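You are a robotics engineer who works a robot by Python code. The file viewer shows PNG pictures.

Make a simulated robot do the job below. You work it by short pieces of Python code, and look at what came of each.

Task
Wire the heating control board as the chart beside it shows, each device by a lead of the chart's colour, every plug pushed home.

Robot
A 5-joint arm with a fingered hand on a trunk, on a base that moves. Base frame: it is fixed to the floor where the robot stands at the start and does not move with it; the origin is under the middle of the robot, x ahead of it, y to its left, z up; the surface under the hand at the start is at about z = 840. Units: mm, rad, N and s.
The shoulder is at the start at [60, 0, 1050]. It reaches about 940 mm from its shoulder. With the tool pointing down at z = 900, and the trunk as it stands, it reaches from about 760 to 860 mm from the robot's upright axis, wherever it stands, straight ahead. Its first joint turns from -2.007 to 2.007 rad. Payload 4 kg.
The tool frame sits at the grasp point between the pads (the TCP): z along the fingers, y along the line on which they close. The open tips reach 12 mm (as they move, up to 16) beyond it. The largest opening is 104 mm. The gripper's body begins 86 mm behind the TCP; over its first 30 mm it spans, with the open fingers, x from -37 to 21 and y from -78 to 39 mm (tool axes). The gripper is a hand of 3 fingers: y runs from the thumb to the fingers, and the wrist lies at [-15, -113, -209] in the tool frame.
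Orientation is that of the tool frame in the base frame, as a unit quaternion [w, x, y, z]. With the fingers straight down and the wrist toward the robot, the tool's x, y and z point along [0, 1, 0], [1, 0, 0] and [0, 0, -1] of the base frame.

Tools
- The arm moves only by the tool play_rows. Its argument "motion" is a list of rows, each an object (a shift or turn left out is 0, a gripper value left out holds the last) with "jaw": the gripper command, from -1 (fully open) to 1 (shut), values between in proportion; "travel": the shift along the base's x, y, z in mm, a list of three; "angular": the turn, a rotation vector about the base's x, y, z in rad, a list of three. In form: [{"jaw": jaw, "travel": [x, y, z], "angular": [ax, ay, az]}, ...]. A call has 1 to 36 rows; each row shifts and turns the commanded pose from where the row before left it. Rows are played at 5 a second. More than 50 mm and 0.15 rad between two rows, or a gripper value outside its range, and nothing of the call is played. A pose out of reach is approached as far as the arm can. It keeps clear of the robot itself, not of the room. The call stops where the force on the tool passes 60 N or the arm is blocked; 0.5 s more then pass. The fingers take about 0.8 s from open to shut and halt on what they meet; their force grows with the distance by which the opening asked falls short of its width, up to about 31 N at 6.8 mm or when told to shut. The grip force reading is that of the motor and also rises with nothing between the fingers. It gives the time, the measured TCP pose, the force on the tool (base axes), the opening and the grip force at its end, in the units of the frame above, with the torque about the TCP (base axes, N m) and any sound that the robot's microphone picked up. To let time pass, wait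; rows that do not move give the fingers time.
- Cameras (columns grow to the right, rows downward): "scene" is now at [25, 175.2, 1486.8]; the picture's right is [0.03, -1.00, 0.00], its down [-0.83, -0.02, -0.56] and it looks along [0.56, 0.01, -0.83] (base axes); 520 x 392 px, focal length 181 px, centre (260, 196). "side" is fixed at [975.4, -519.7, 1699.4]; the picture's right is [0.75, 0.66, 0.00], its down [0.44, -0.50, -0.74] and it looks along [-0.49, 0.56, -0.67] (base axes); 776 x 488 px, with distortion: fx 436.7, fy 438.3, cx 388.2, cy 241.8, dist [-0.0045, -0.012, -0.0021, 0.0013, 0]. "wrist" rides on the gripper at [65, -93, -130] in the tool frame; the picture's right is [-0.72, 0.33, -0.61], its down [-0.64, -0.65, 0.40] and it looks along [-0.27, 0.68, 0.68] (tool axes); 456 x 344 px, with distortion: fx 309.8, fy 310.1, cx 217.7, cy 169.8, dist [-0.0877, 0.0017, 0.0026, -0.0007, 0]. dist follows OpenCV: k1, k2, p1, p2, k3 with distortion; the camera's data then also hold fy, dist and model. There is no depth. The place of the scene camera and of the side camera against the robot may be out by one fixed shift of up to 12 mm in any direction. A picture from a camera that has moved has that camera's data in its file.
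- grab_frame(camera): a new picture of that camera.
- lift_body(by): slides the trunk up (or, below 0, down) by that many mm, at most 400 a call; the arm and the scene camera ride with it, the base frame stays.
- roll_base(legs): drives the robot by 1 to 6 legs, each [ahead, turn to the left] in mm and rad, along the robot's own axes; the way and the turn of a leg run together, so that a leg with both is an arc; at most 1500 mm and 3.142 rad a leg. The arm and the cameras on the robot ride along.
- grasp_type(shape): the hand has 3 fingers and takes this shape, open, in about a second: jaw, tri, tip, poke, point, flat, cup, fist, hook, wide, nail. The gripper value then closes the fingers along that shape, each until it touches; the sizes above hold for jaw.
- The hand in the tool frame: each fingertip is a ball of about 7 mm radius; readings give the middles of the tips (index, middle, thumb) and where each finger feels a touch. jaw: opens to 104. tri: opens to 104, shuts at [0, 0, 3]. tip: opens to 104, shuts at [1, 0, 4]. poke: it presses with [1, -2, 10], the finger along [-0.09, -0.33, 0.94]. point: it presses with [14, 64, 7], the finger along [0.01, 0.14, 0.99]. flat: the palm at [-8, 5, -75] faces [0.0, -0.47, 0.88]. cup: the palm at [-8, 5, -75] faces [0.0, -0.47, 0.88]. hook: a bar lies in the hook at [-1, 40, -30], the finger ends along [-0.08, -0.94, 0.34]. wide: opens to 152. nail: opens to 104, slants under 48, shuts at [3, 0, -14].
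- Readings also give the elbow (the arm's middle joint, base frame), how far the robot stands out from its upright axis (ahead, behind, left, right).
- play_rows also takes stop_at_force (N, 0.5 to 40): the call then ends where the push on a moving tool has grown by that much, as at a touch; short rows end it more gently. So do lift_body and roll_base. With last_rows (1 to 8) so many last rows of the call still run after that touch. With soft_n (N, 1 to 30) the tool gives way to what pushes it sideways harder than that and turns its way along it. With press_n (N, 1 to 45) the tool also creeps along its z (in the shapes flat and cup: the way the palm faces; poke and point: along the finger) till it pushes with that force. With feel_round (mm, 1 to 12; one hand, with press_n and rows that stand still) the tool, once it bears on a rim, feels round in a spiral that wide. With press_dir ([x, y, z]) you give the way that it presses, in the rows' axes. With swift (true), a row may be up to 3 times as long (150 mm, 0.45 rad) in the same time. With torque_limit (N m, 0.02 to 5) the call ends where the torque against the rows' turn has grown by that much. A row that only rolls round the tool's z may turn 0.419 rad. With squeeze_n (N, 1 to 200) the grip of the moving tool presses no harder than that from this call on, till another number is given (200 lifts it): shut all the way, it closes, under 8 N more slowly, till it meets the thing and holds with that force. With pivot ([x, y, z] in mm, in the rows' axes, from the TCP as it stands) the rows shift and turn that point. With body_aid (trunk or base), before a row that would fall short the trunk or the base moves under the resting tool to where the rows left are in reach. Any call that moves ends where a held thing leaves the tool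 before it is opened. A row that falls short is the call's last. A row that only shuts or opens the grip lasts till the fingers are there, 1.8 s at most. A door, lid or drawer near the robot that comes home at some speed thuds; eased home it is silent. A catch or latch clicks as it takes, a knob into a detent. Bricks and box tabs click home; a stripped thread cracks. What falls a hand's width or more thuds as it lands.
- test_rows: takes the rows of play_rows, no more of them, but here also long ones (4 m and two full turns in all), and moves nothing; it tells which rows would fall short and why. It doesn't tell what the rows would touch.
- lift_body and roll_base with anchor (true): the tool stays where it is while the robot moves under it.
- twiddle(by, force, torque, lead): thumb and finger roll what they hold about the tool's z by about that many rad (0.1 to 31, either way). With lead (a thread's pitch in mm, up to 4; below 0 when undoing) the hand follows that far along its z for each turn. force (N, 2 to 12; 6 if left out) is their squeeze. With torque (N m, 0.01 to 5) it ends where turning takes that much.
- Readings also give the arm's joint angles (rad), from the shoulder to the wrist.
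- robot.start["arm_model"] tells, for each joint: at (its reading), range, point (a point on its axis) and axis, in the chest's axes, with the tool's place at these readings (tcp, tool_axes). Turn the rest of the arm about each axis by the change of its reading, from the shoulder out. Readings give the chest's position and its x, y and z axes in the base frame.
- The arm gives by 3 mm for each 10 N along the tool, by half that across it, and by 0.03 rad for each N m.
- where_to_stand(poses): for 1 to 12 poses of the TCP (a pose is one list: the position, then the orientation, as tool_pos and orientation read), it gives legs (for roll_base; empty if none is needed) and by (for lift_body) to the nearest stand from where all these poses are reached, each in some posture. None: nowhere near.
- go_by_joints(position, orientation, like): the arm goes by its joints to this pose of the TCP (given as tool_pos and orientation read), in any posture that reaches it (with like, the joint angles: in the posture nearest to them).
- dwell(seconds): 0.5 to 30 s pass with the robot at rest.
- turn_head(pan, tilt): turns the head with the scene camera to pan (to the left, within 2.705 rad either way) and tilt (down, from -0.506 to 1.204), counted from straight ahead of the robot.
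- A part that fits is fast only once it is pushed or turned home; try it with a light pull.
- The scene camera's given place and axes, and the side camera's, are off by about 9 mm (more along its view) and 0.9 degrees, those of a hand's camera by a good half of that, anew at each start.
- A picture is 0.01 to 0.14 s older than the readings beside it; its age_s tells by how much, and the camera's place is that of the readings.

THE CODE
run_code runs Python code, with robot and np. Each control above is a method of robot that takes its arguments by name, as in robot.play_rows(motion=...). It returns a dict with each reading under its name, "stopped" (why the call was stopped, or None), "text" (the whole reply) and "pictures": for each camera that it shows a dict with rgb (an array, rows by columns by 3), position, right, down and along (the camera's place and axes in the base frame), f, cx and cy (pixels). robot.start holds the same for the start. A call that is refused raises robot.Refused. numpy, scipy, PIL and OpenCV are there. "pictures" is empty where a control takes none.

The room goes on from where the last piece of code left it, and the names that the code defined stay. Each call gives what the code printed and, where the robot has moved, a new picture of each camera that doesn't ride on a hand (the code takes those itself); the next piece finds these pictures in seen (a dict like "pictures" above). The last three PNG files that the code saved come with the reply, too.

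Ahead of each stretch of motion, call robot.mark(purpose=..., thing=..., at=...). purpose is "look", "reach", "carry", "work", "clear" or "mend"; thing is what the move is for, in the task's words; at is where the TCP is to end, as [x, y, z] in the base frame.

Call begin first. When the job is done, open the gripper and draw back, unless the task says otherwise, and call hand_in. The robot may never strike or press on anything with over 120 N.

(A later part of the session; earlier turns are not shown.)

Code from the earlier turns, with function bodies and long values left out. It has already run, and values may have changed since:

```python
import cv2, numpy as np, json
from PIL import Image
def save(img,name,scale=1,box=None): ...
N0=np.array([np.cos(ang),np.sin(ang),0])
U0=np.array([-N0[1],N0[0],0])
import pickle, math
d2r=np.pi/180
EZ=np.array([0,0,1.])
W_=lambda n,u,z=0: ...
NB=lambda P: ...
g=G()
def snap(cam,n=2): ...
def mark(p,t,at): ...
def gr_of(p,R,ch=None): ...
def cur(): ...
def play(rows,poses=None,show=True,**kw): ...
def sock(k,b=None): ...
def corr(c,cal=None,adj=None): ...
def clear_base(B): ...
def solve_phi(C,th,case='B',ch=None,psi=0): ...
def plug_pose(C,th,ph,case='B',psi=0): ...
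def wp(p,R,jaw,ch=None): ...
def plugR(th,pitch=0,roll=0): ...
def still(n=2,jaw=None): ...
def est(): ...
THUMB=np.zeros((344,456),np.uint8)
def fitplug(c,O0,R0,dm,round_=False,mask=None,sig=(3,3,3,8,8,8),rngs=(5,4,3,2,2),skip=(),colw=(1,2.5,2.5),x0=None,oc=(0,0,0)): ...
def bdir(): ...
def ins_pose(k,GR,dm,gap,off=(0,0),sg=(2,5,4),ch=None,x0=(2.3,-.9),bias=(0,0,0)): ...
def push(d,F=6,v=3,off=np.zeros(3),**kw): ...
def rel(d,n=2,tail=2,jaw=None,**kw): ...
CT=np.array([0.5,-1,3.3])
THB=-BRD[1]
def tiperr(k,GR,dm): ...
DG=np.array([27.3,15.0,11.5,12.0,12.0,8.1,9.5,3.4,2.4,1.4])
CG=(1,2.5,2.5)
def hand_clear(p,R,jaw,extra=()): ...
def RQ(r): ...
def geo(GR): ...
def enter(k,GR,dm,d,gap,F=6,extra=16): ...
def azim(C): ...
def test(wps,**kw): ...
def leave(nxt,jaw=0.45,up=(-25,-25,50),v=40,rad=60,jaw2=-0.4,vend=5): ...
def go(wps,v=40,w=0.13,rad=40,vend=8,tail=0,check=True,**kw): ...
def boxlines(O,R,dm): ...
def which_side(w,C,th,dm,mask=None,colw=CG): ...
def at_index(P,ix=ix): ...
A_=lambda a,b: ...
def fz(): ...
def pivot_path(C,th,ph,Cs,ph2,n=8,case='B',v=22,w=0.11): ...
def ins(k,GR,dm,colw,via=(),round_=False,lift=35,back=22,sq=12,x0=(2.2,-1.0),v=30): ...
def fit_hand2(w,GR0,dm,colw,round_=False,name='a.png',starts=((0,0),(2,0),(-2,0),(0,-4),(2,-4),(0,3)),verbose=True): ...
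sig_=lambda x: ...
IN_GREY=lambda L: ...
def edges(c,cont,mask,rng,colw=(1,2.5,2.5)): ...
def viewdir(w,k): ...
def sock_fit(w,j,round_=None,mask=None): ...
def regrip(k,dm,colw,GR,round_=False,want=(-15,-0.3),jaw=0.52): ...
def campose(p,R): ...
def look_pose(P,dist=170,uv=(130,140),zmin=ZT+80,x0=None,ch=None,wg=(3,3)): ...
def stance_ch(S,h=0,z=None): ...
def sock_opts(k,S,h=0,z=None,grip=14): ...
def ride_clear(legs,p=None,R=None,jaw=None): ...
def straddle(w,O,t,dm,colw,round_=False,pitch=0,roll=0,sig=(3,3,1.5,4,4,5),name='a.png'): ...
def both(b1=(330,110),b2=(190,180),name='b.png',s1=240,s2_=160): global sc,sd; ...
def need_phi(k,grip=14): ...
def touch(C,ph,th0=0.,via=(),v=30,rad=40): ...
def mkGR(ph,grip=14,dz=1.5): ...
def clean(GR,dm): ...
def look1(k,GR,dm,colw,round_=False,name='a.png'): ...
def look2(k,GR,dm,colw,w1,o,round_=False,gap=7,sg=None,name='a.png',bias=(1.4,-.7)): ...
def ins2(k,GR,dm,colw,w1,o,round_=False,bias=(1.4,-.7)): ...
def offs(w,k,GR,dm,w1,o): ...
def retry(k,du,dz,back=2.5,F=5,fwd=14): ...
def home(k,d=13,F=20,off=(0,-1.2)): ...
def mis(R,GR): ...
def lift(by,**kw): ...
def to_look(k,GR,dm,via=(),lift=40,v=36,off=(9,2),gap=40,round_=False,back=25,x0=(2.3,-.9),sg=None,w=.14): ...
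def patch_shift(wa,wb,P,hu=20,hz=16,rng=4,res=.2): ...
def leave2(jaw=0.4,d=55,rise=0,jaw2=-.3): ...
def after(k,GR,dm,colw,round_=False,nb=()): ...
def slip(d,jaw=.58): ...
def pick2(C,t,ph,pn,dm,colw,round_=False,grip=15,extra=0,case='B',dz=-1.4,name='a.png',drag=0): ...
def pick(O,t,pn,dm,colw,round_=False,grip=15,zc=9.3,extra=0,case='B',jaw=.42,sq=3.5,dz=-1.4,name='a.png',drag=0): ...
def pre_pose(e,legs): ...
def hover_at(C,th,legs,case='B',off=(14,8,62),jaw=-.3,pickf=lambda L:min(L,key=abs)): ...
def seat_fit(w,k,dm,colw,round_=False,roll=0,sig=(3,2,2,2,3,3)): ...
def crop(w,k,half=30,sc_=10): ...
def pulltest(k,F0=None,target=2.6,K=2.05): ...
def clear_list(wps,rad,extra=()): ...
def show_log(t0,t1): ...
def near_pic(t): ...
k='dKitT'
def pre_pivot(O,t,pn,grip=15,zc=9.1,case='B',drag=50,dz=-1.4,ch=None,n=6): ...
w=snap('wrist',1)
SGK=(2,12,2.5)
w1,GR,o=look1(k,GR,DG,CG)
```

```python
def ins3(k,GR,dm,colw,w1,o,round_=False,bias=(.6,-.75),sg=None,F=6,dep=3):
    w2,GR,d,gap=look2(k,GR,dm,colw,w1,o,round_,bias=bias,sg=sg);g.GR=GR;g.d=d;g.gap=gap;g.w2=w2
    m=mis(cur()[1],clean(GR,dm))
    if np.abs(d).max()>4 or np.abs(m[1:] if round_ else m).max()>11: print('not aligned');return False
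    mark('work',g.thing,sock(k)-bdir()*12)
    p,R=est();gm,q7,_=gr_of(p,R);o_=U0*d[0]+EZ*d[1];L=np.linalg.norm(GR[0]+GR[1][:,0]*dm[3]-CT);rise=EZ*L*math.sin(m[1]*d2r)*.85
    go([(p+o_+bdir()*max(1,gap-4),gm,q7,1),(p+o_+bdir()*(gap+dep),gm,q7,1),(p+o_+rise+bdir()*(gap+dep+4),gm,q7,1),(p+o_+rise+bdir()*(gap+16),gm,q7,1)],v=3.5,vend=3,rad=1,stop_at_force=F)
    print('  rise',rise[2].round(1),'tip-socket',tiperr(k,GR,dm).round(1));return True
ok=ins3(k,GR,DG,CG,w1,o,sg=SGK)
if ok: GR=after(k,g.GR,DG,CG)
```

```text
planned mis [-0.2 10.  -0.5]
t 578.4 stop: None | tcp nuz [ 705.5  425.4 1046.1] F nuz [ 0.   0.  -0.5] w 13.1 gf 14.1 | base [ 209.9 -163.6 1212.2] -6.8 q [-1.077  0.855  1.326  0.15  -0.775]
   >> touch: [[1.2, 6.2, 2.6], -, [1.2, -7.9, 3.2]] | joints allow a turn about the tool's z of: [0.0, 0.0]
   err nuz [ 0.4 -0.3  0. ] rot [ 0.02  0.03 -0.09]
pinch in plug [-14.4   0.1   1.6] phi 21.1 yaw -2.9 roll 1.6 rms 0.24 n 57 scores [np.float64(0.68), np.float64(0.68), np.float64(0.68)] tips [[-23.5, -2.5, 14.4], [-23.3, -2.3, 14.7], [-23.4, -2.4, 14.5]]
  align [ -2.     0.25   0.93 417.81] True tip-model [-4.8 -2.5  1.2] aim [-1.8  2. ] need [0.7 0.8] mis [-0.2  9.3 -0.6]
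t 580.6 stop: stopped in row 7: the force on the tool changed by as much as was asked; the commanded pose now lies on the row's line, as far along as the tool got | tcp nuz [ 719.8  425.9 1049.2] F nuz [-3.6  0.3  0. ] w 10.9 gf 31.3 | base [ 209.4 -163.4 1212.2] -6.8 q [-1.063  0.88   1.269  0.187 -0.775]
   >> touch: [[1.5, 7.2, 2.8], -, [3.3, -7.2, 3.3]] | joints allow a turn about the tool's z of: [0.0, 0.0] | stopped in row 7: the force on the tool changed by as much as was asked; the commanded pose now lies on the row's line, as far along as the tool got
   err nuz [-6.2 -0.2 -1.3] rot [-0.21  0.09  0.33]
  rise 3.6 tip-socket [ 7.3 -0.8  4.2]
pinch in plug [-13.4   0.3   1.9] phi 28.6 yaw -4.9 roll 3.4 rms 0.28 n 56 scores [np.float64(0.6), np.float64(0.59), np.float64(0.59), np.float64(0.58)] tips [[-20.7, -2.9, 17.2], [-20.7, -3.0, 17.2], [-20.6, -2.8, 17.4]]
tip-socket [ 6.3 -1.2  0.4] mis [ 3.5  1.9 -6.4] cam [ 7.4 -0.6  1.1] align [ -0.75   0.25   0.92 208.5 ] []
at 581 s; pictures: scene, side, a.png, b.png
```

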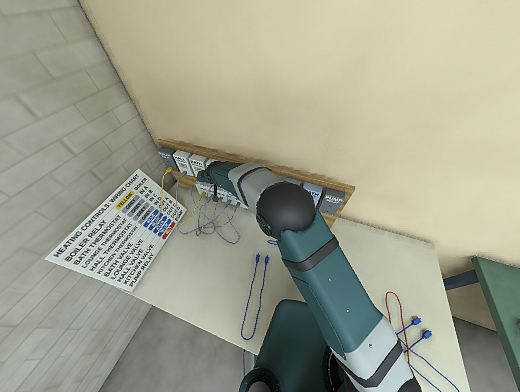

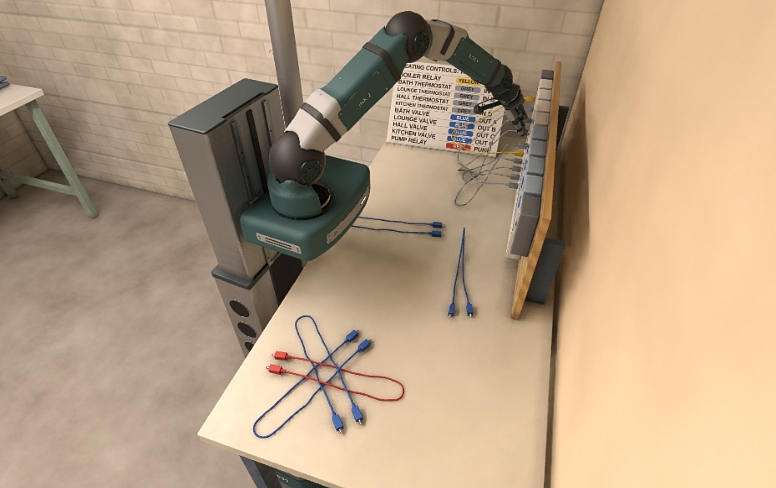

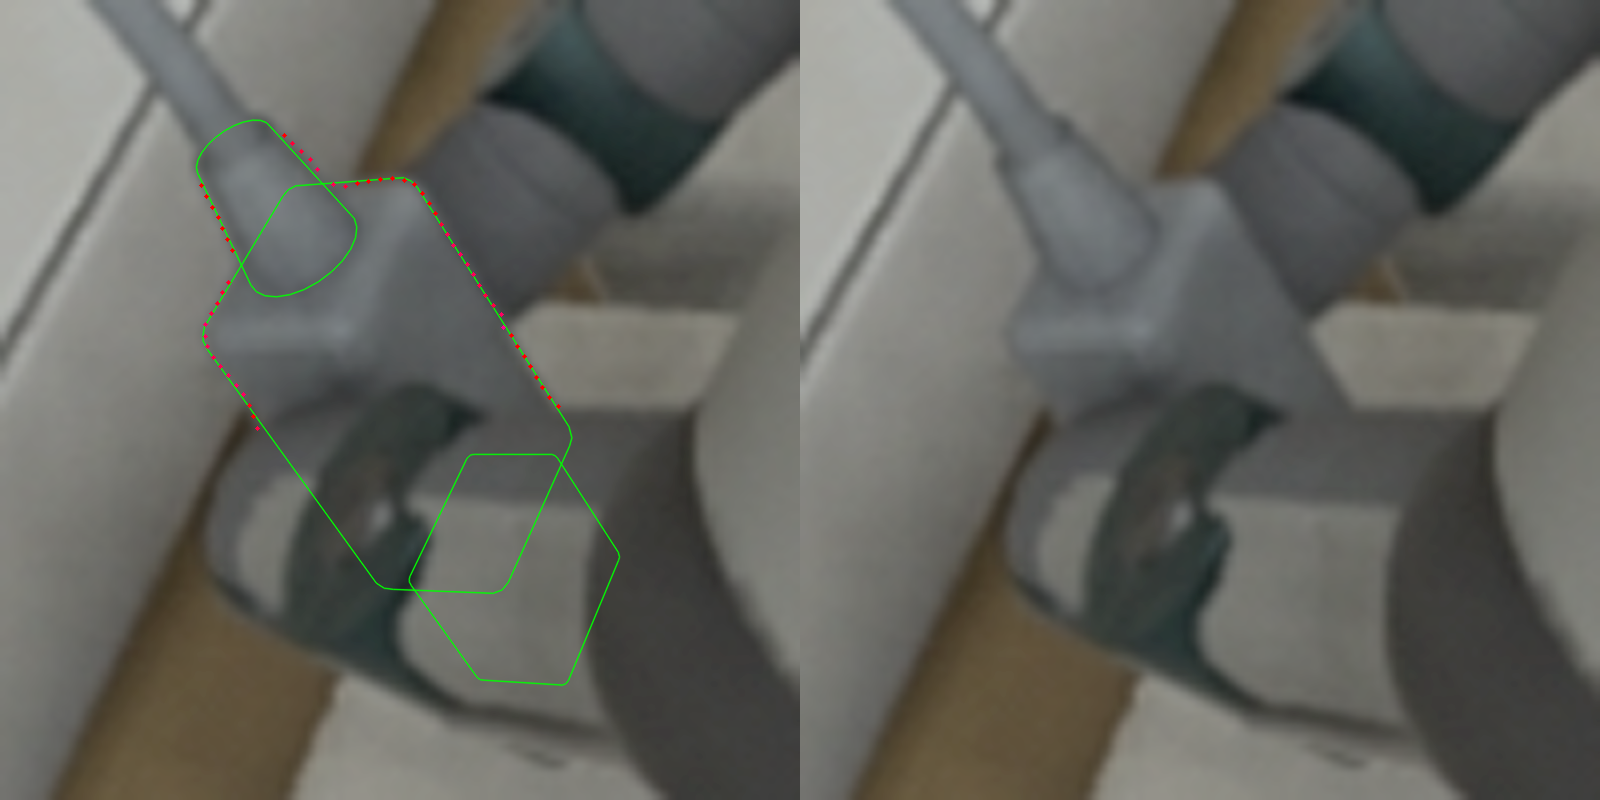

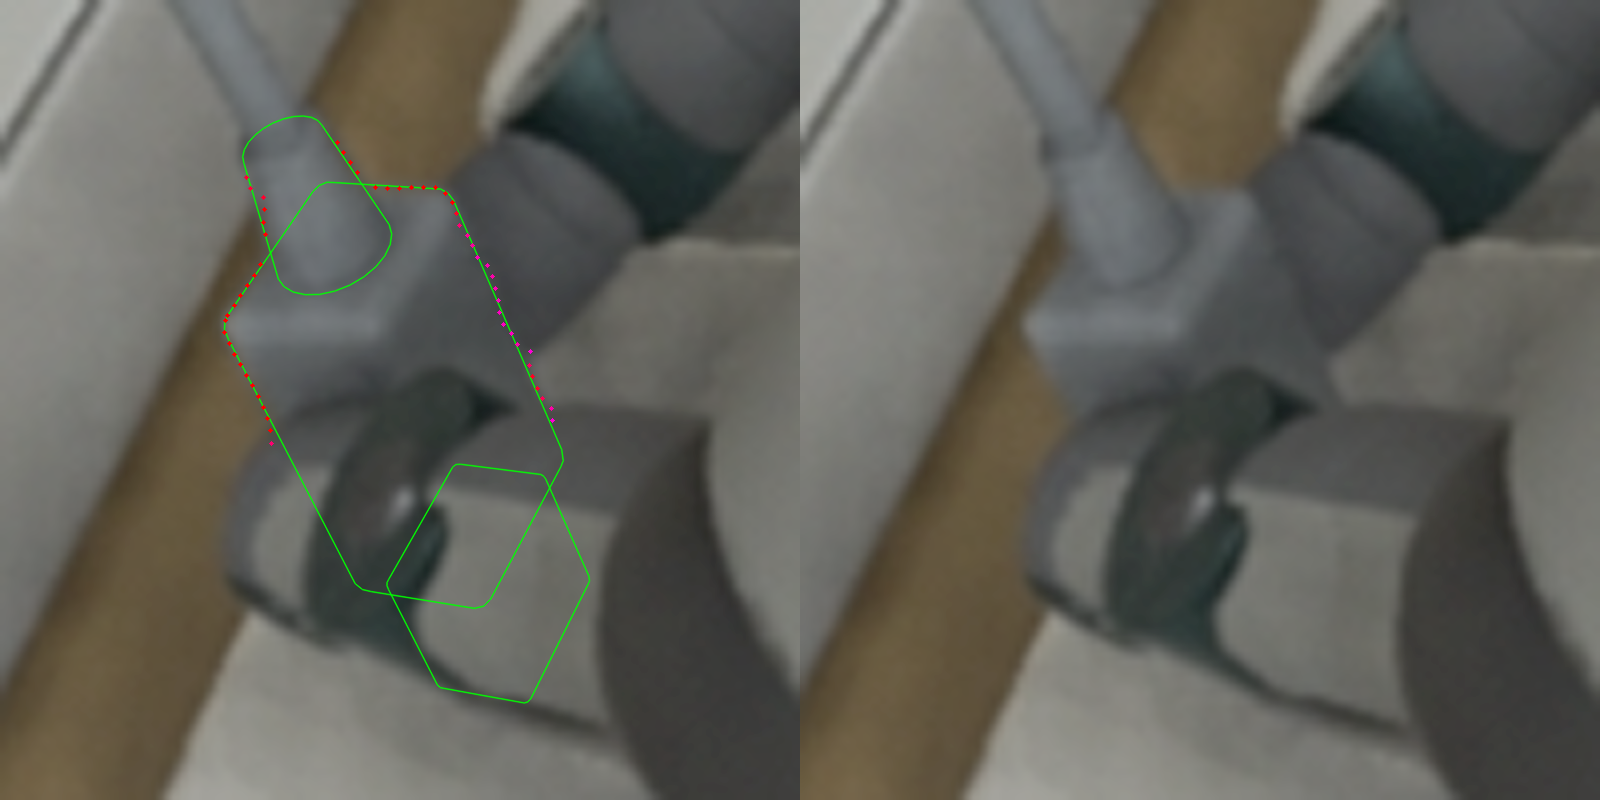

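```python
s=home(k,13,off=(-1.8,-0.6));print('snap',s)
if s:
    r=pulltest(k,target=3.5,K=1.95)
    w=leave(True,jaw2=-0.2);Image.fromarray(seat_fit(w,k,DG,CG)).save('a.png');save(w['rgb'],'b.png',2)
```

```text
t 582.2 stop: None | tcp nuz [ 723.3  425.8 1051.6] F nuz [-22.    0.7   2.4] w 11.1 gf 31.0 | base [ 207.1 -164.1 1212.8] -6.7 q [-1.054  0.89   1.246  0.202 -0.773]
   >> touch: [[1.5, 8.1, 2.6], -, [4.5, -6.7, 2.5]] | joints allow a turn about the tool's z of: [0.0, 0.0]
   err nuz [-9.5  1.8  3. ] rot [-0.21 -0.1   0.58]
snap False
at 582 s; pictures: scene, side
```

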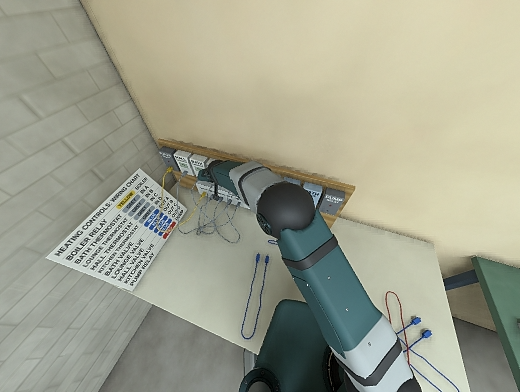

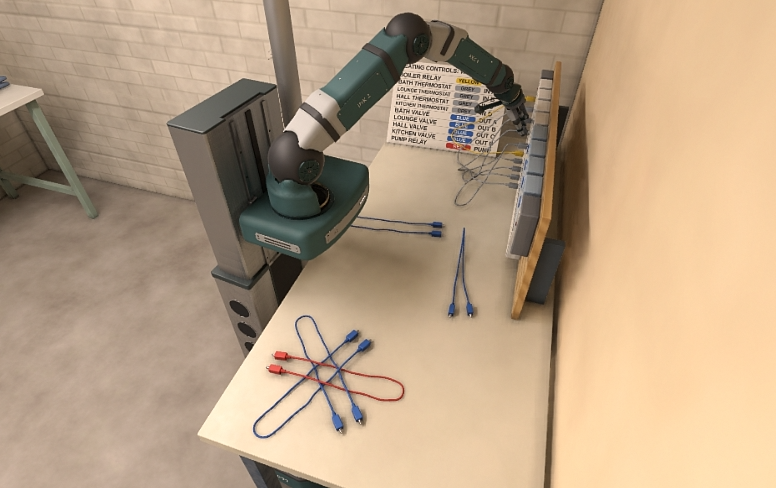

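```python
GR=after(k,GR,DG,CG);Image.fromarray(seat_fit(g.w,k,DG,CG,sig=(5,2,2,4,6,6))).save('a.png');print(g.r['torque'],NB(np.array(g.r['torque'])),g.r['fingertips'])
p,R=cur();print([NB(p+R@np.array(t)).round(1) for t in g.r['fingertips']],NB(sock(k)),hand_clear(p,R,1))
```

```text
pinch in plug [-10.1   0.3   2.6] phi 30.3 yaw -3.8 roll 3.2 rms 0.21 n 61 scores [np.float64(0.57), np.float64(0.57), np.float64(0.54), np.float64(0.26)] tips [[-17.2, -1.7, 16.7], [-17.1, -1.5, 16.8], [-17.3, -1.6, 16.6]]
tip-socket [ 6.5 -0.1  1.5] mis [ 2.7  0.2 -5.5] cam [ 8.4  0.6 -0.6] align [  2.75   0.     0.95 147.94] []
dKitT offset [ 1.6  0.6  0.2  0.6  0.3 -4.8] rms 0.25
[-0.14, 0.07, 0.11] [-0.099  0.121  0.11 ] [[-0.1, 11.5, 2.6], [-7.8, -2.5, -57.1], [5.4, -11.0, 1.7]]
[array([ 725.2,  437.2, 1049.3]), array([ 701.1,  424.7, 1104.8]), array([ 719. ,  414.9, 1047.5])] [ 740.022  423.18  1044.413] (6.6, 'dev', array([-13.,  35., -22.]))
at 582 s; pictures: b.png, a.png
```

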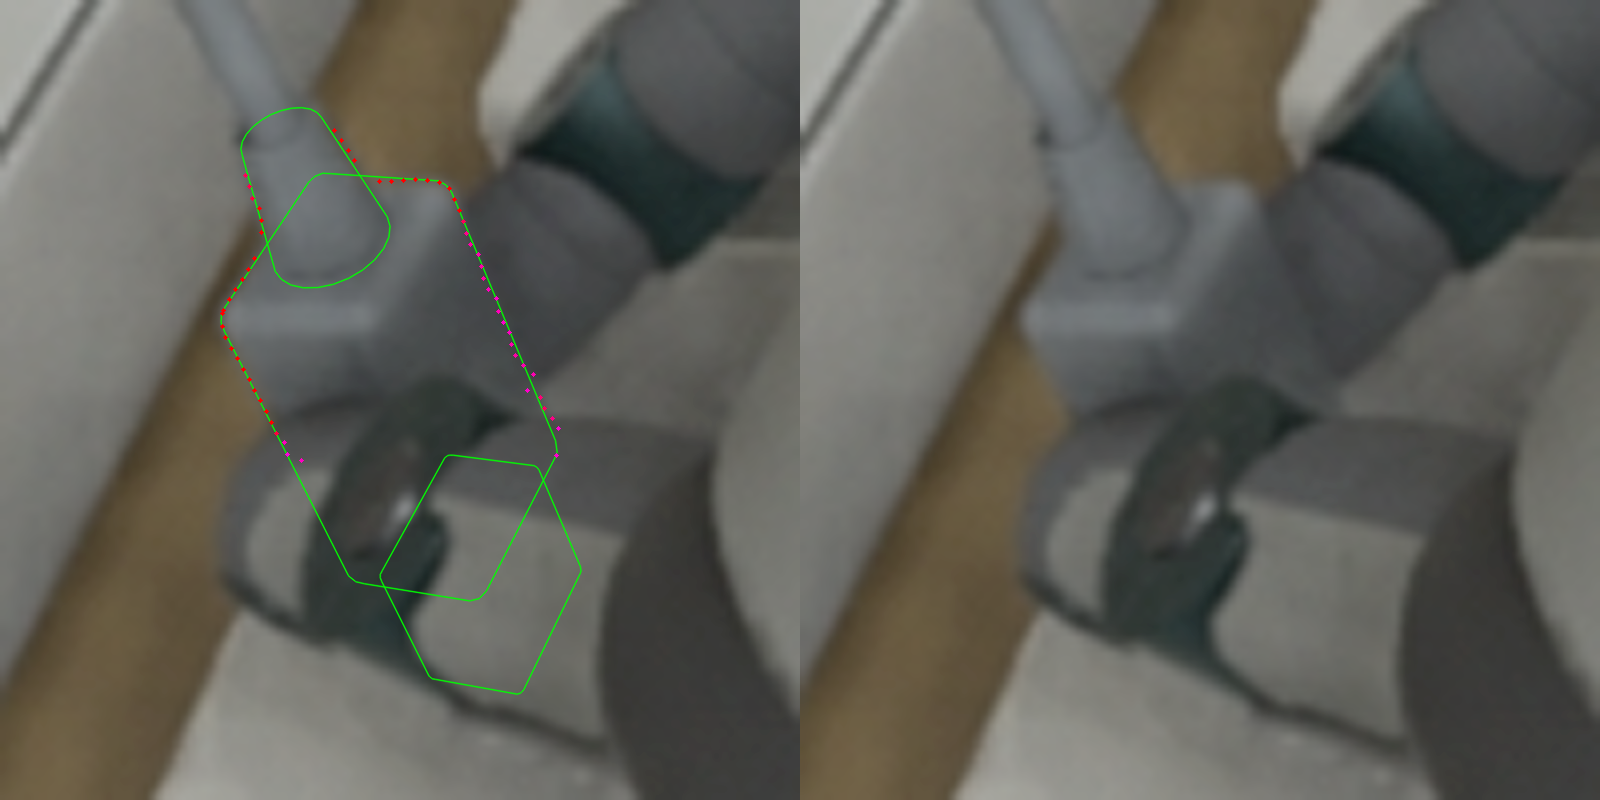

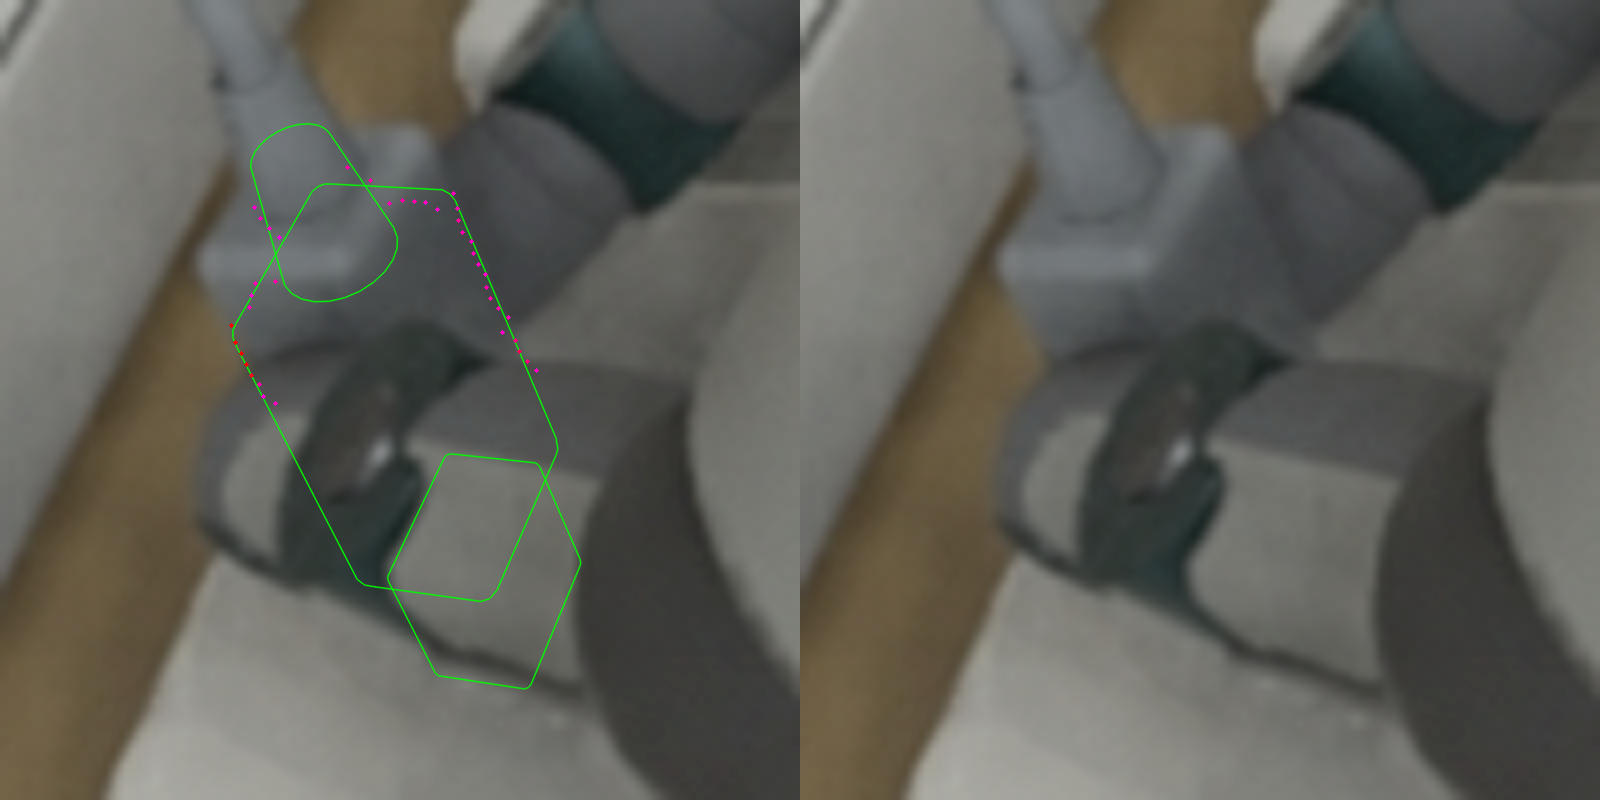

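```python
mark('mend',g.thing,cur()[0]-bdir()*5)
rel(-bdir()*10,3,1)
GR=fit_hand2(snap('wrist',1),GR,DG,CG,starts=((0,0),(2,0),(-2,0)),name=None)
pz=regrip(k,DG,CG,GR,want=(-15,0))
```

```text
t 583.1 stop: None | tcp nuz [ 722.5  425.6 1049.6] F nuz [-4.9  1.3  1.8] w 10.2 gf 31.1 | base [ 208.8 -164.3 1214.8] -6.8 q [-1.059  0.881  1.264  0.192 -0.773]
   >> touch: [[1.0, 7.6, 3.0], -, [4.1, -6.2, 1.5]] | joints allow a turn about the tool's z of: [0.0, 0.0]
pinch in plug [-11.1   0.2   2. ] phi 30.7 yaw -2.8 roll 3.6 rms 0.26 n 60 scores [np.float64(0.58), np.float64(0.57), np.float64(0.57)] tips [[-18.3, -1.1, 16.9], [-18.1, -0.9, 17.0], [-17.9, -0.7, 17.1]]
t 586.0 stop: None | tcp nuz [ 717.9  425.6 1049.2] F nuz [-1.1 -0.6  0. ] w 25.6 gf 0.0 | base [ 210.7 -163.7 1212.9] -6.8 q [-1.063  0.874  1.281  0.182 -0.771]
   >> joints allow a turn about the tool's z of: [0.0, 0.0]
offset [ 0.9 -0.2  0.4  4.5  2.7 -4. ] rms 0.28
pinch in plug [-13.9  -1.4   0.2]
at 586 s; pictures: scene, side, b.png, a.png
```

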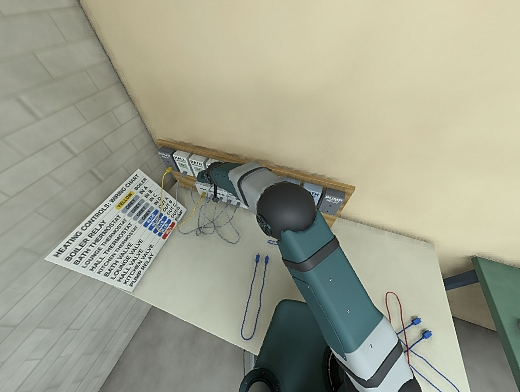

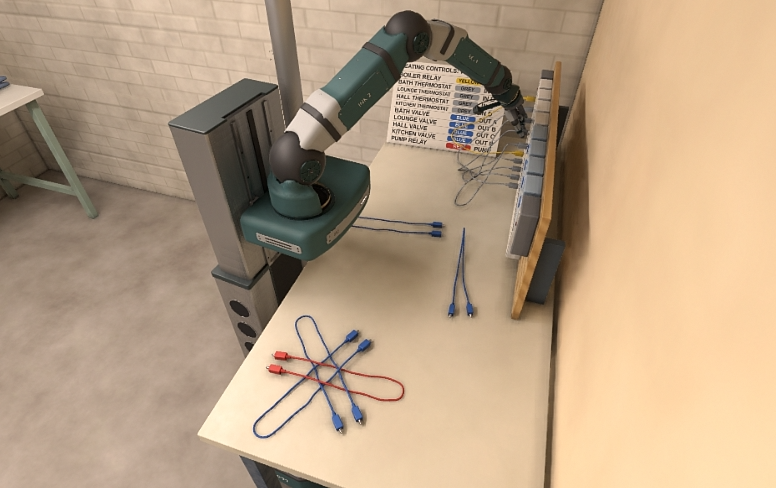

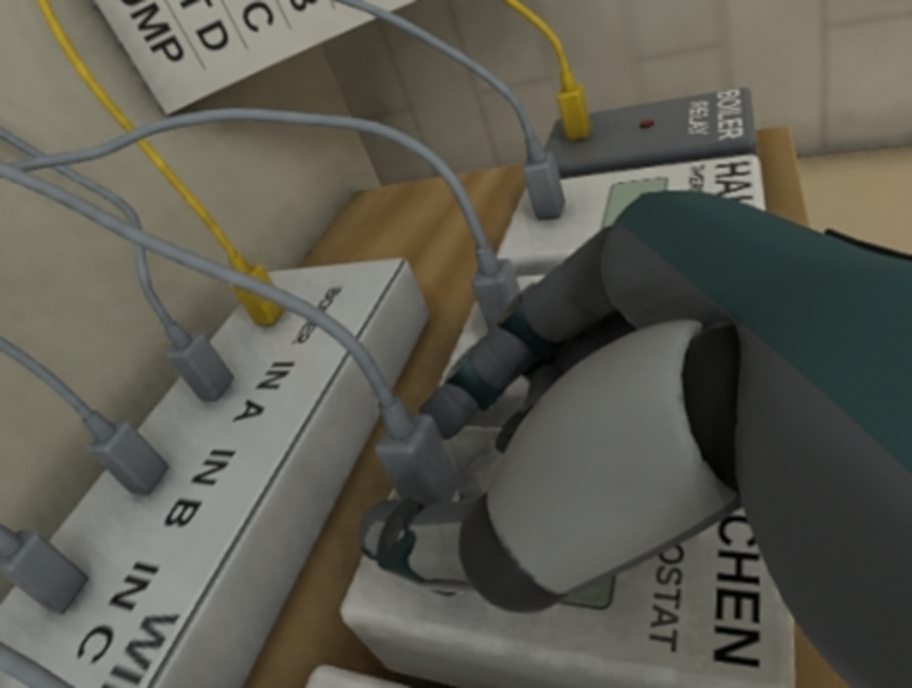

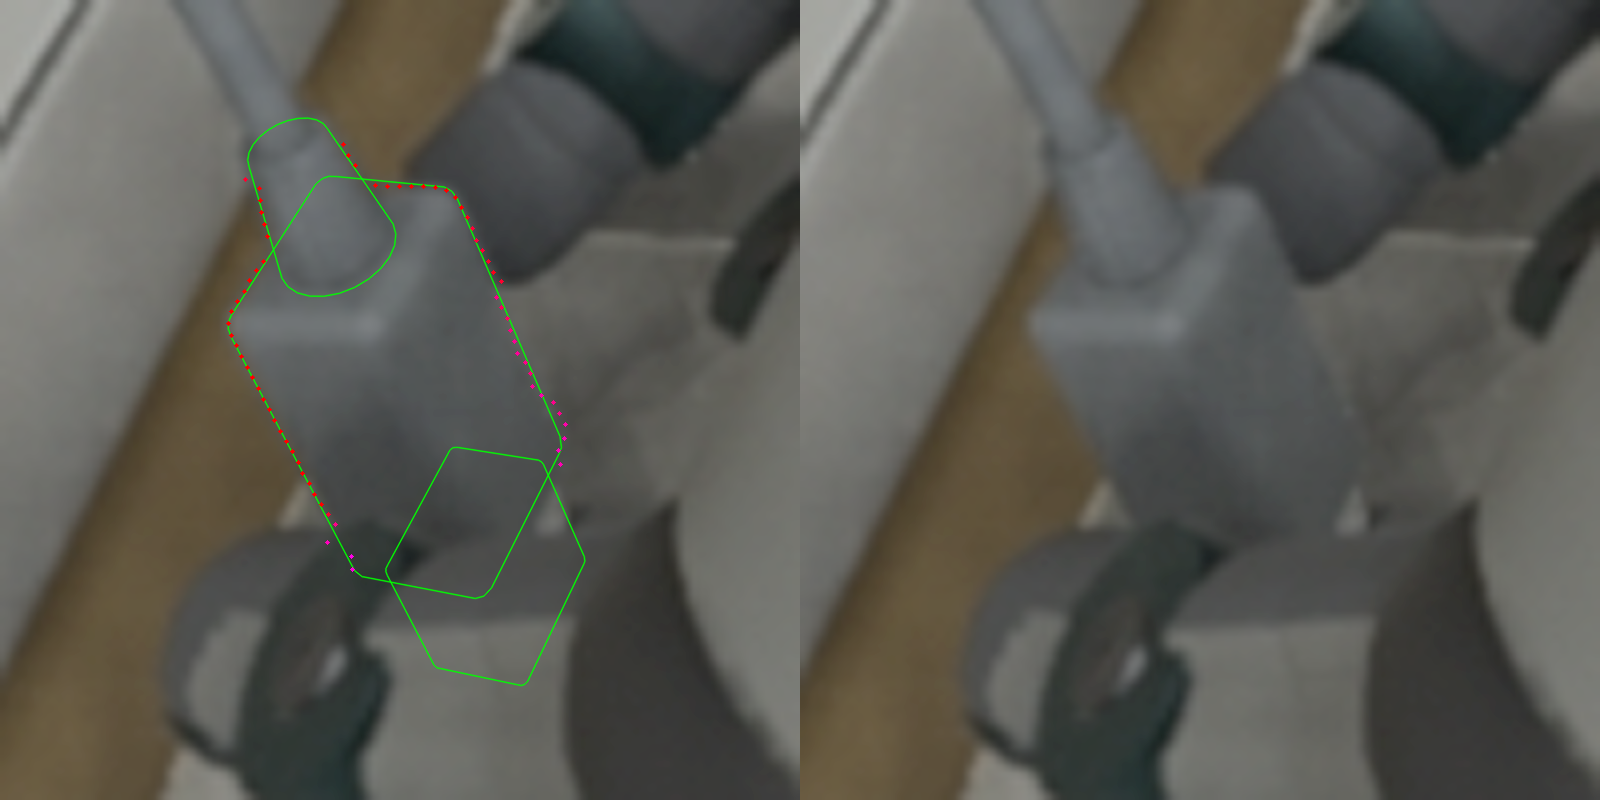

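```python
s=home(k,13,off=(-2.2,0.2));print('snap',s,g.r['fingertips'],NB(np.array(g.r['torque'])))
```

```text
t 588.9 stop: None | tcp nuz [ 723.6  424.1 1047.4] F nuz [-17.5   2.9   0.4] w 10.4 gf 31.8 | base [ 208.4 -163.7 1213.2] -6.7 q [-1.052  0.885  1.265  0.183 -0.775]
   >> touch: [[2.2, 8.3, 3.4], -, [1.8, -5.8, 2.0]] | joints allow a turn about the tool's z of: [0.0, 0.0]
   err nuz [-8.8  2.2 -0.7] rot [ 0.08 -0.25  0.5 ]
snap False [[2.2, 13.2, 3.9], [-7.7, -3.9, -58.2], [3.1, -10.1, 1.9]] [-0.004  0.089  0.08 ]
at 589 s; pictures: scene, side
```

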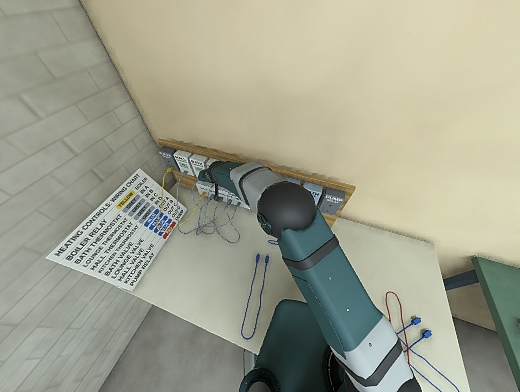

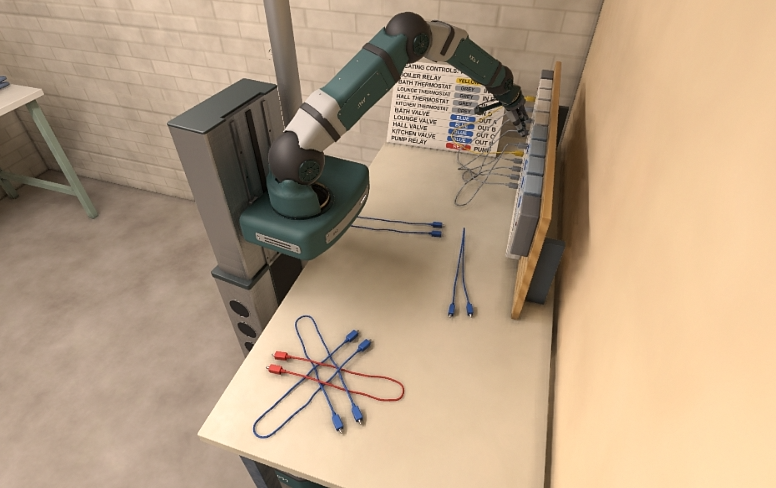

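```python
GR=mkGR(31*d2r,13,0.2);GR=after(k,GR,DG,CG)
c=corr(g.w)
for d0 in (1,3,5):
    O_,R_,inf=fitplug(c,sock(k)-bdir()*d0+EZ*1,plugR(THB,0,0),DG,False,THUMB,sig=(2,1,1,4,6,5),skip=(2,),colw=CG,rngs=(4,3,2,2));print(d0,NB(O_-sock(k)).round(1),inf['x'][3:].round(1),'rms %.2f'%inf['rms'],inf['n'])
seat_fit(g.w,'dHallT',DG,CG);pass
```

```text
pinch in plug [-10.8   0.1  -0.3] phi 28.8 yaw -3.6 roll 3.6 rms 0.23 n 60 scores [np.float64(0.61), np.float64(0.59), np.float64(0.58), np.float64(0.53)] tips [[-19.5, -1.0, 14.1], [-19.2, -0.6, 14.4], [-19.3, -0.8, 14.3]]
tip-socket [ 7.5 -1.2  0.7] mis [ 3.5  1.8 -5.5] cam [ 7.3 -1.5  1.9] align [ 4.    0.    0.9  84.62] []
1 [-1.7  0.6  1.4] [-0.3 -0.9 -2. ] rms 0.39 43
3 [-4.4  0.2  1.1] [ 3.  -1.1 -4.9] rms 0.26 61
5 [-5.   0.1  1.2] [ 2.8 -0.3 -4. ] rms 0.27 59
dHallT offset [ 0.4 -0.8  1.   2.  -0.4  0.9] rms 0.22
at 589 s; pictures: b.png
```

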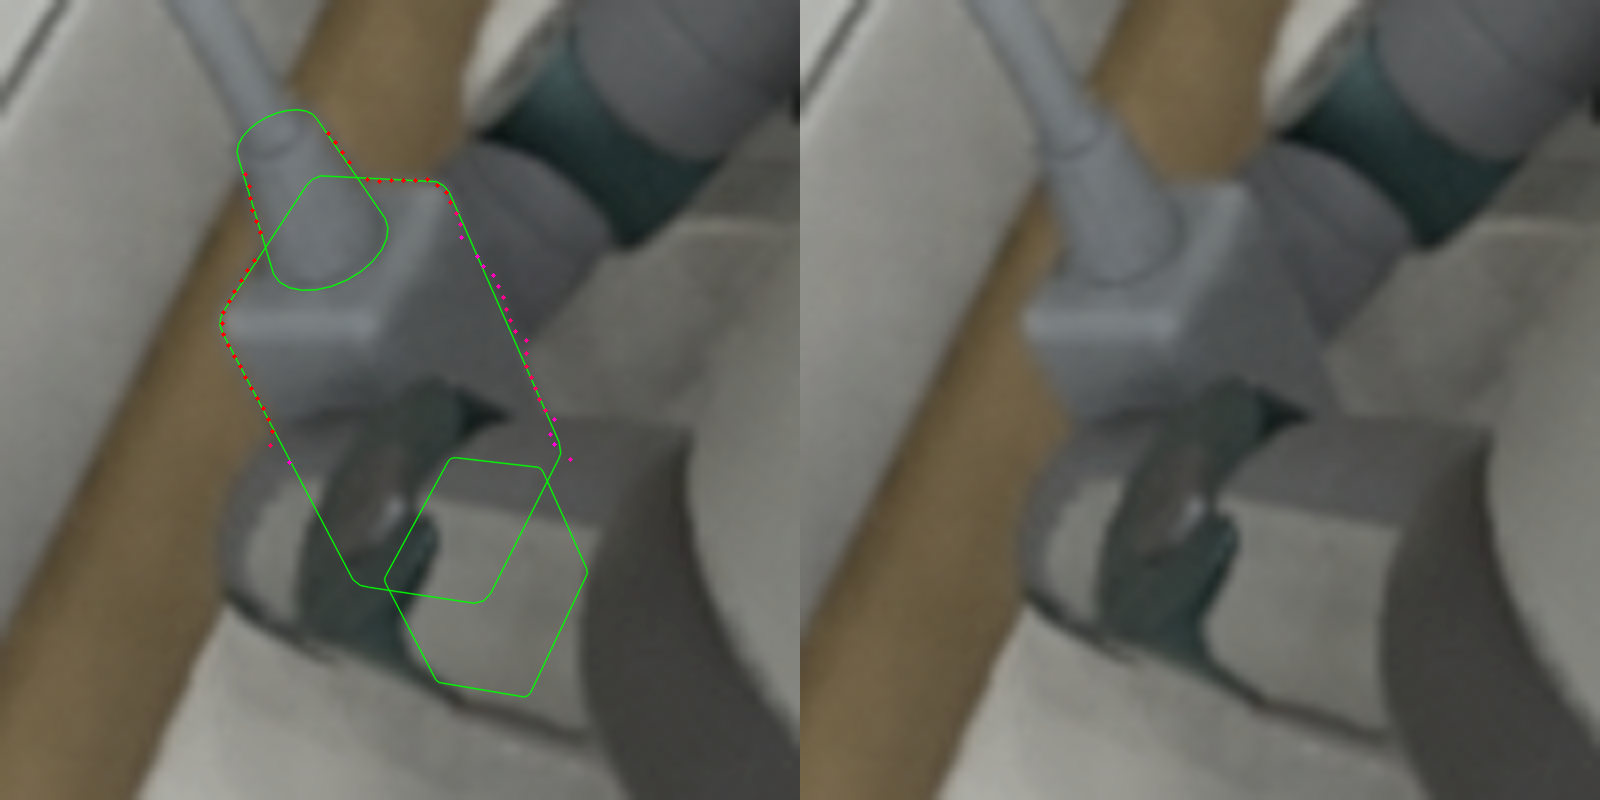

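```python
def yaw_pose(C,yaw,x0=None,roll=0):
    # hand pose with pinch at C, closing line level, turned by yaw (deg) about the vertical from square to the board
    th_=THB+yaw*d2r;ph=max(solve_phi(C,th_));return plug_pose(C,th_,ph)+(ph,)
p,R=cur();Cp=p+R@CT;print(NB(Cp),'hand yaw now',math.atan2(-(R[:,1]@N0),R[:,1]@U0)/d2r-THB/d2r,'roll',math.asin(R[2,1])/d2r)
for y in (0,3,5,7):
    p2,R2,ph=yaw_pose(Cp,y);print(y,round(ph/d2r,1),np.round(gr_of(p2,R2)[:2],3),hand_clear(p2+bdir()*3,R2,1))
```

```text
[ 724.811  423.022 1044.305] hand yaw now -1.912738822865741 roll -0.17209393762190459
0 32.8 [ 2.307 -0.819] (4.0, 'dev', array([  0., -14.,   3.]))
3 36.8 [ 2.265 -0.893] (3.3, 'dev', array([  0., -14.,   3.]))
5 39.8 [ 2.232 -0.945] (2.9, 'dev', array([  0., -14.,   3.]))
7 43.1 [ 2.194 -0.999] (2.5, 'dev', array([  0., -14.,   3.]))
at 589 s; pictures: none, as the robot has not moved
```

```python
C2=Cp+W_(-5.0,-0.9,0.9);p2,R2,ph=yaw_pose(C2,4.5);g.cmd_keep=g.cmd
print('cmd pinch',NB(est()[0]+est()[1]@CT).round(1))
mark('mend',g.thing,p2)
go([wp(p2,R2,1)],v=5,w=.05,vend=3,tail=1)
print(NB(np.array(g.r['torque'])),g.r['fingertips'])
GR=mkGR(38*d2r,13,0.2);GR=after(k,GR,DG,CG)
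def depth_fit(w,k,dm,colw,round_=False,ds=(1,3,5,7)):
    c=corr(w)
    for d0 in ds:
        O_,R_,inf=fitplug(c,sock(k)-bdir()*d0+EZ*1,plugR(THB,0,0),dm,round_,THUMB,sig=(2,1,1,4,6,5),skip=(2,),colw=colw,rngs=(4,3,2,2));print('  ',d0,NB(O_-sock(k)).round(1),inf['x'][3:].round(1),'rms %.2f'%inf['rms'],inf['n'])
depth_fit(g.w,k,DG,CG)
```

```text
cmd pinch [ 729.2  421.9 1044.7]
t 590.1 stop: None | tcp nuz [ 721.3  421.7 1047.9] F nuz [-2.2  1.   0.3] w 10.3 gf 31.5 | base [ 208.9 -164.1 1213.2] -6.9 q [-1.065  0.846  1.388  0.009 -0.92 ]
   >> touch: [[1.5, 10.0, 2.4], -, [0.5, -4.6, 2.0]] | joints allow a turn about the tool's z of: [0.0, 0.0]
   err nuz [ 3.3 -1.3 -0.2] rot [ 0.13  0.2  -0.38]
[ 0.039  0.037 -0.01 ] [[0.5, 12.7, 4.3], [-7.7, -3.9, -58.2], [1.2, -9.6, 1.9]]
pinch in plug [-12.2   0.   -0.2] phi 38.1 yaw -1.3 roll 5.5 rms 0.32 n 54 scores [np.float64(0.61), np.float64(0.61), np.float64(0.6), np.float64(0.59)] tips [[-18.6, 0.4, 18.2], [-18.6, 0.4, 18.1], [-18.5, 0.6, 18.1]]
tip-socket [7.1 0.6 0.8] mis [5.7 0.1 2.8] cam [7.7 0.9 0.9] align [ -0.25  -0.25   0.87 122.94] []
   1 [-3.4  0.   1. ] [ 4.6 -1.9  0. ] rms 0.38 56
   3 [-4.  -0.2  1.1] [ 4.4 -1.2  1. ] rms 0.37 56
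   5 [-4.6 -0.3  1.2] [ 4.2 -0.5  2.1] rms 0.35 54
   7 [-5.2 -0.4  1.3] [4.  0.2 2.9] rms 0.37 54
at 590 s; pictures: scene, side, b.png
```

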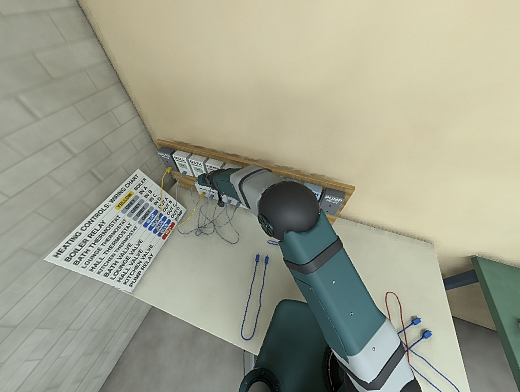

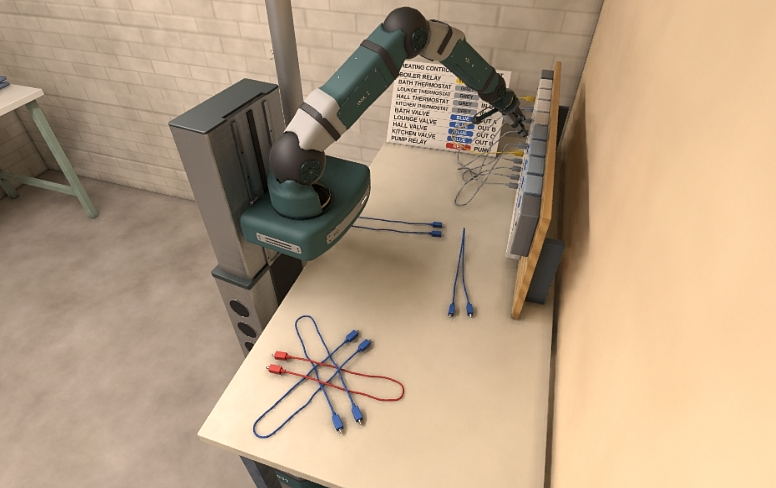

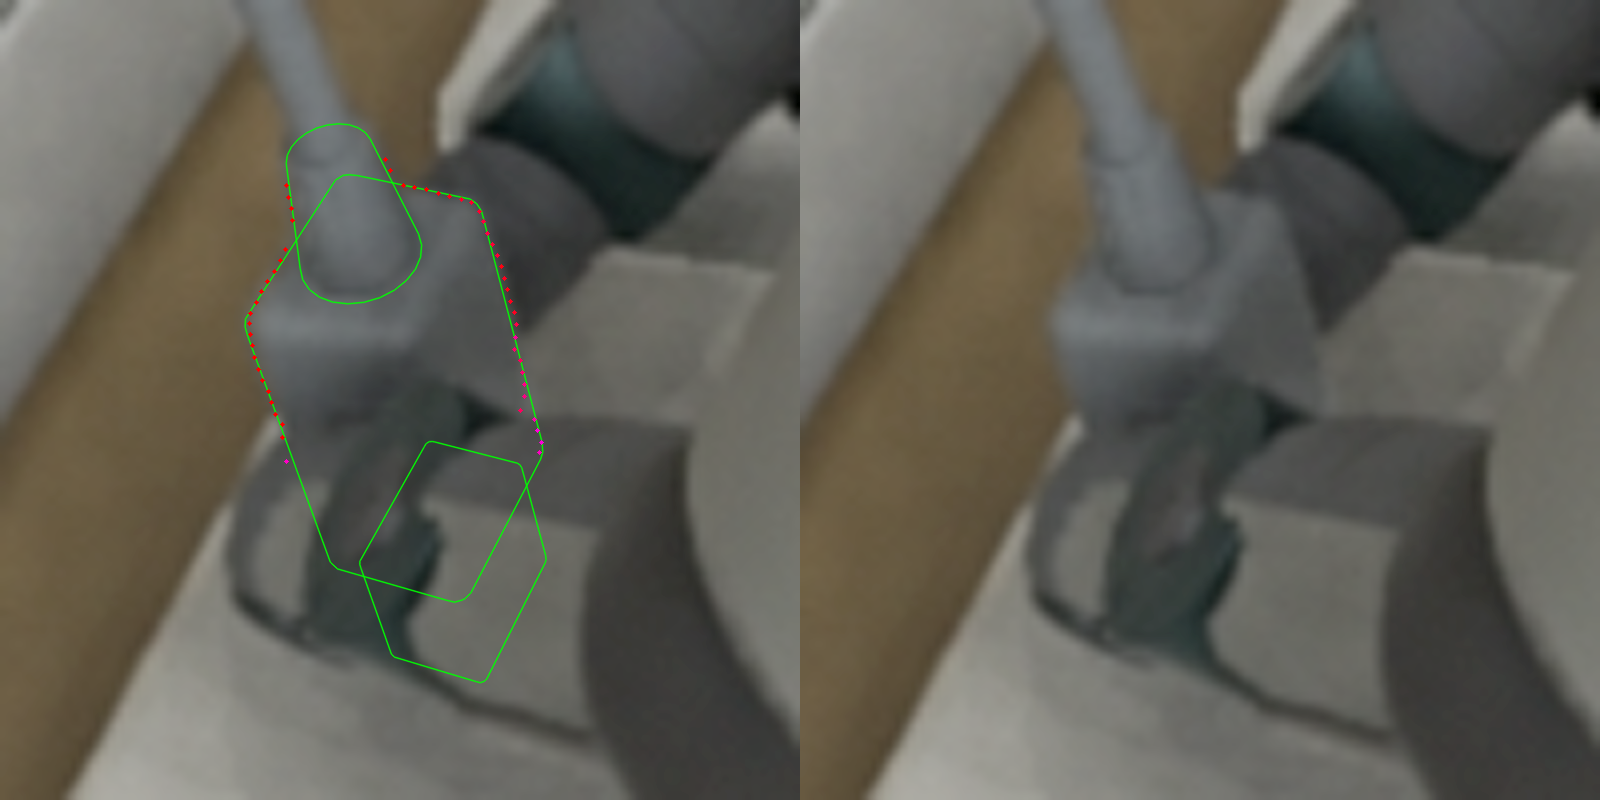

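```python
mark('work',g.thing,cur()[0]+bdir()*5)
r=push(13,20,v=3.5,off=U0*0.3+EZ*-0.6);s='snap' in r['text'];print('snap',s,g.r['fingertips'],NB(np.array(g.r['torque'])))
w=snap('wrist',1);depth_fit(w,k,DG,CG)
```

```text
t 591.5 stop: None | tcp nuz [ 727.6  422.2 1047.9] F nuz [-16.7  -0.3   1.8] w 10.8 gf 30.9 | base [ 207.8 -164.5 1212.4] -6.7 q [-1.056  0.866  1.349  0.037 -0.922]
   >> touch: [[1.5, 9.1, 2.6], -, [2.8, -6.5, 1.8]] | joints allow a turn about the tool's z of: [0.0, 0.0] | heard: snap
   err nuz [-5.1 -0.3  0.5] rot [-0.35  0.06  0.34]
snap True [[2.2, 13.5, 4.5], [-7.7, -3.9, -58.2], [4.0, -9.7, 2.2]] [-0.014  0.116  0.08 ]
   1 [-0.8  0.1  1.9] [ 5.7 -1.6 -0.5] rms 0.27 61
   3 [-1.3 -0.   2. ] [ 5.3 -0.9  0.4] rms 0.30 60
   5 [-2.1 -0.1  2. ] [4.6 0.1 1.6] rms 0.34 60
   7 [-4.8  0.   2.1] [1.3 2.6 5.7] rms 0.24 51
at 592 s; pictures: scene, side
```

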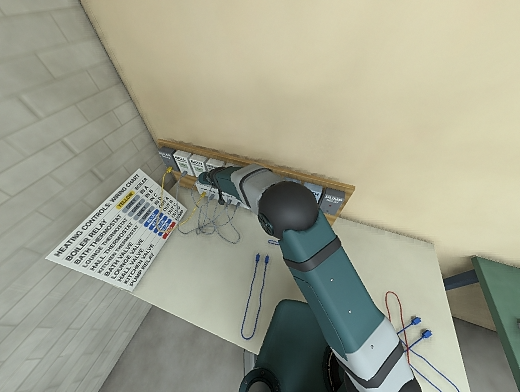

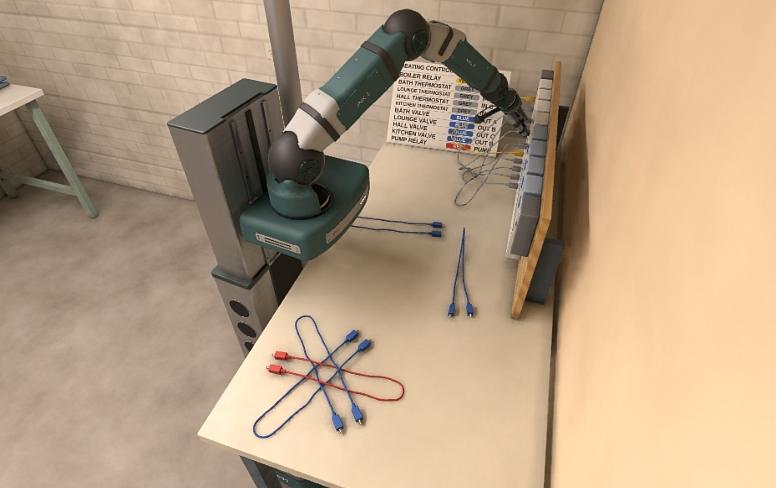

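```python
r=pulltest(k,target=3.5,K=1.95)
w=leave(True,jaw2=0.2,up=(-22,-28,52));Image.fromarray(seat_fit(w,k,DG,CG)).save('a.png');save(w['rgb'],'b.png',2)
for kk in ['dBathT','dHallT','hInC','hInB','hInA']: seat_fit(w,kk,DG,CG)
```

```text
t 592.9 stop: None | tcp nuz [ 723.9  421.4 1047.7] F nuz [ 1.8 -0.7  2.6] w 10.3 gf 30.9 | base [ 210.1 -164.5 1212.4] -6.8 q [-1.061  0.855  1.375  0.012 -0.92 ]
   >> mean force: [1.71, -0.07, 1.46] | touch: [[1.1, 9.1, 2.7], -, [1.3, -6.3, 2.0]] | joints allow a turn about the tool's z of: [0.0, 0.0]
   mean F nuz [ 1.53 -0.76  1.46]
t 595.7 stop: None | tcp nuz [ 703.2  394.9 1099.6] F nuz [-0.3 -0.6  0.3] w 42.0 gf 0.1 | base [ 209.9 -164.1 1212.4] -6.8 q [-1.065  0.679  1.534  0.026 -0.927]
   >> joints allow a turn about the tool's z of: [0.0, 0.0]
   err nuz [1.4 0.2 0.9] rot [ 0.05 -0.28  0.28]
dKitT offset [-0.1 -0.5  2.2  1.4 -1.2 -0.2] rms 0.26
dBathT offset [ 1.2 -0.5  1.9  1.3 -0.   0.2] rms 0.27
dHallT offset [ 1.5 -0.4  1.5  1.3 -0.   0.5] rms 0.28
hInC offset [ 2.3  1.3  1.2  0.   0.4 -0.8] rms 0.09
hInB offset [ 2.1  0.7  1.5 -0.   0.2 -0. ] rms 0.25
hInA offset [2.  0.7 1.4 0.1 0.6 0.3] rms 0.16
at 596 s; pictures: scene, side, a.png, b.png
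```

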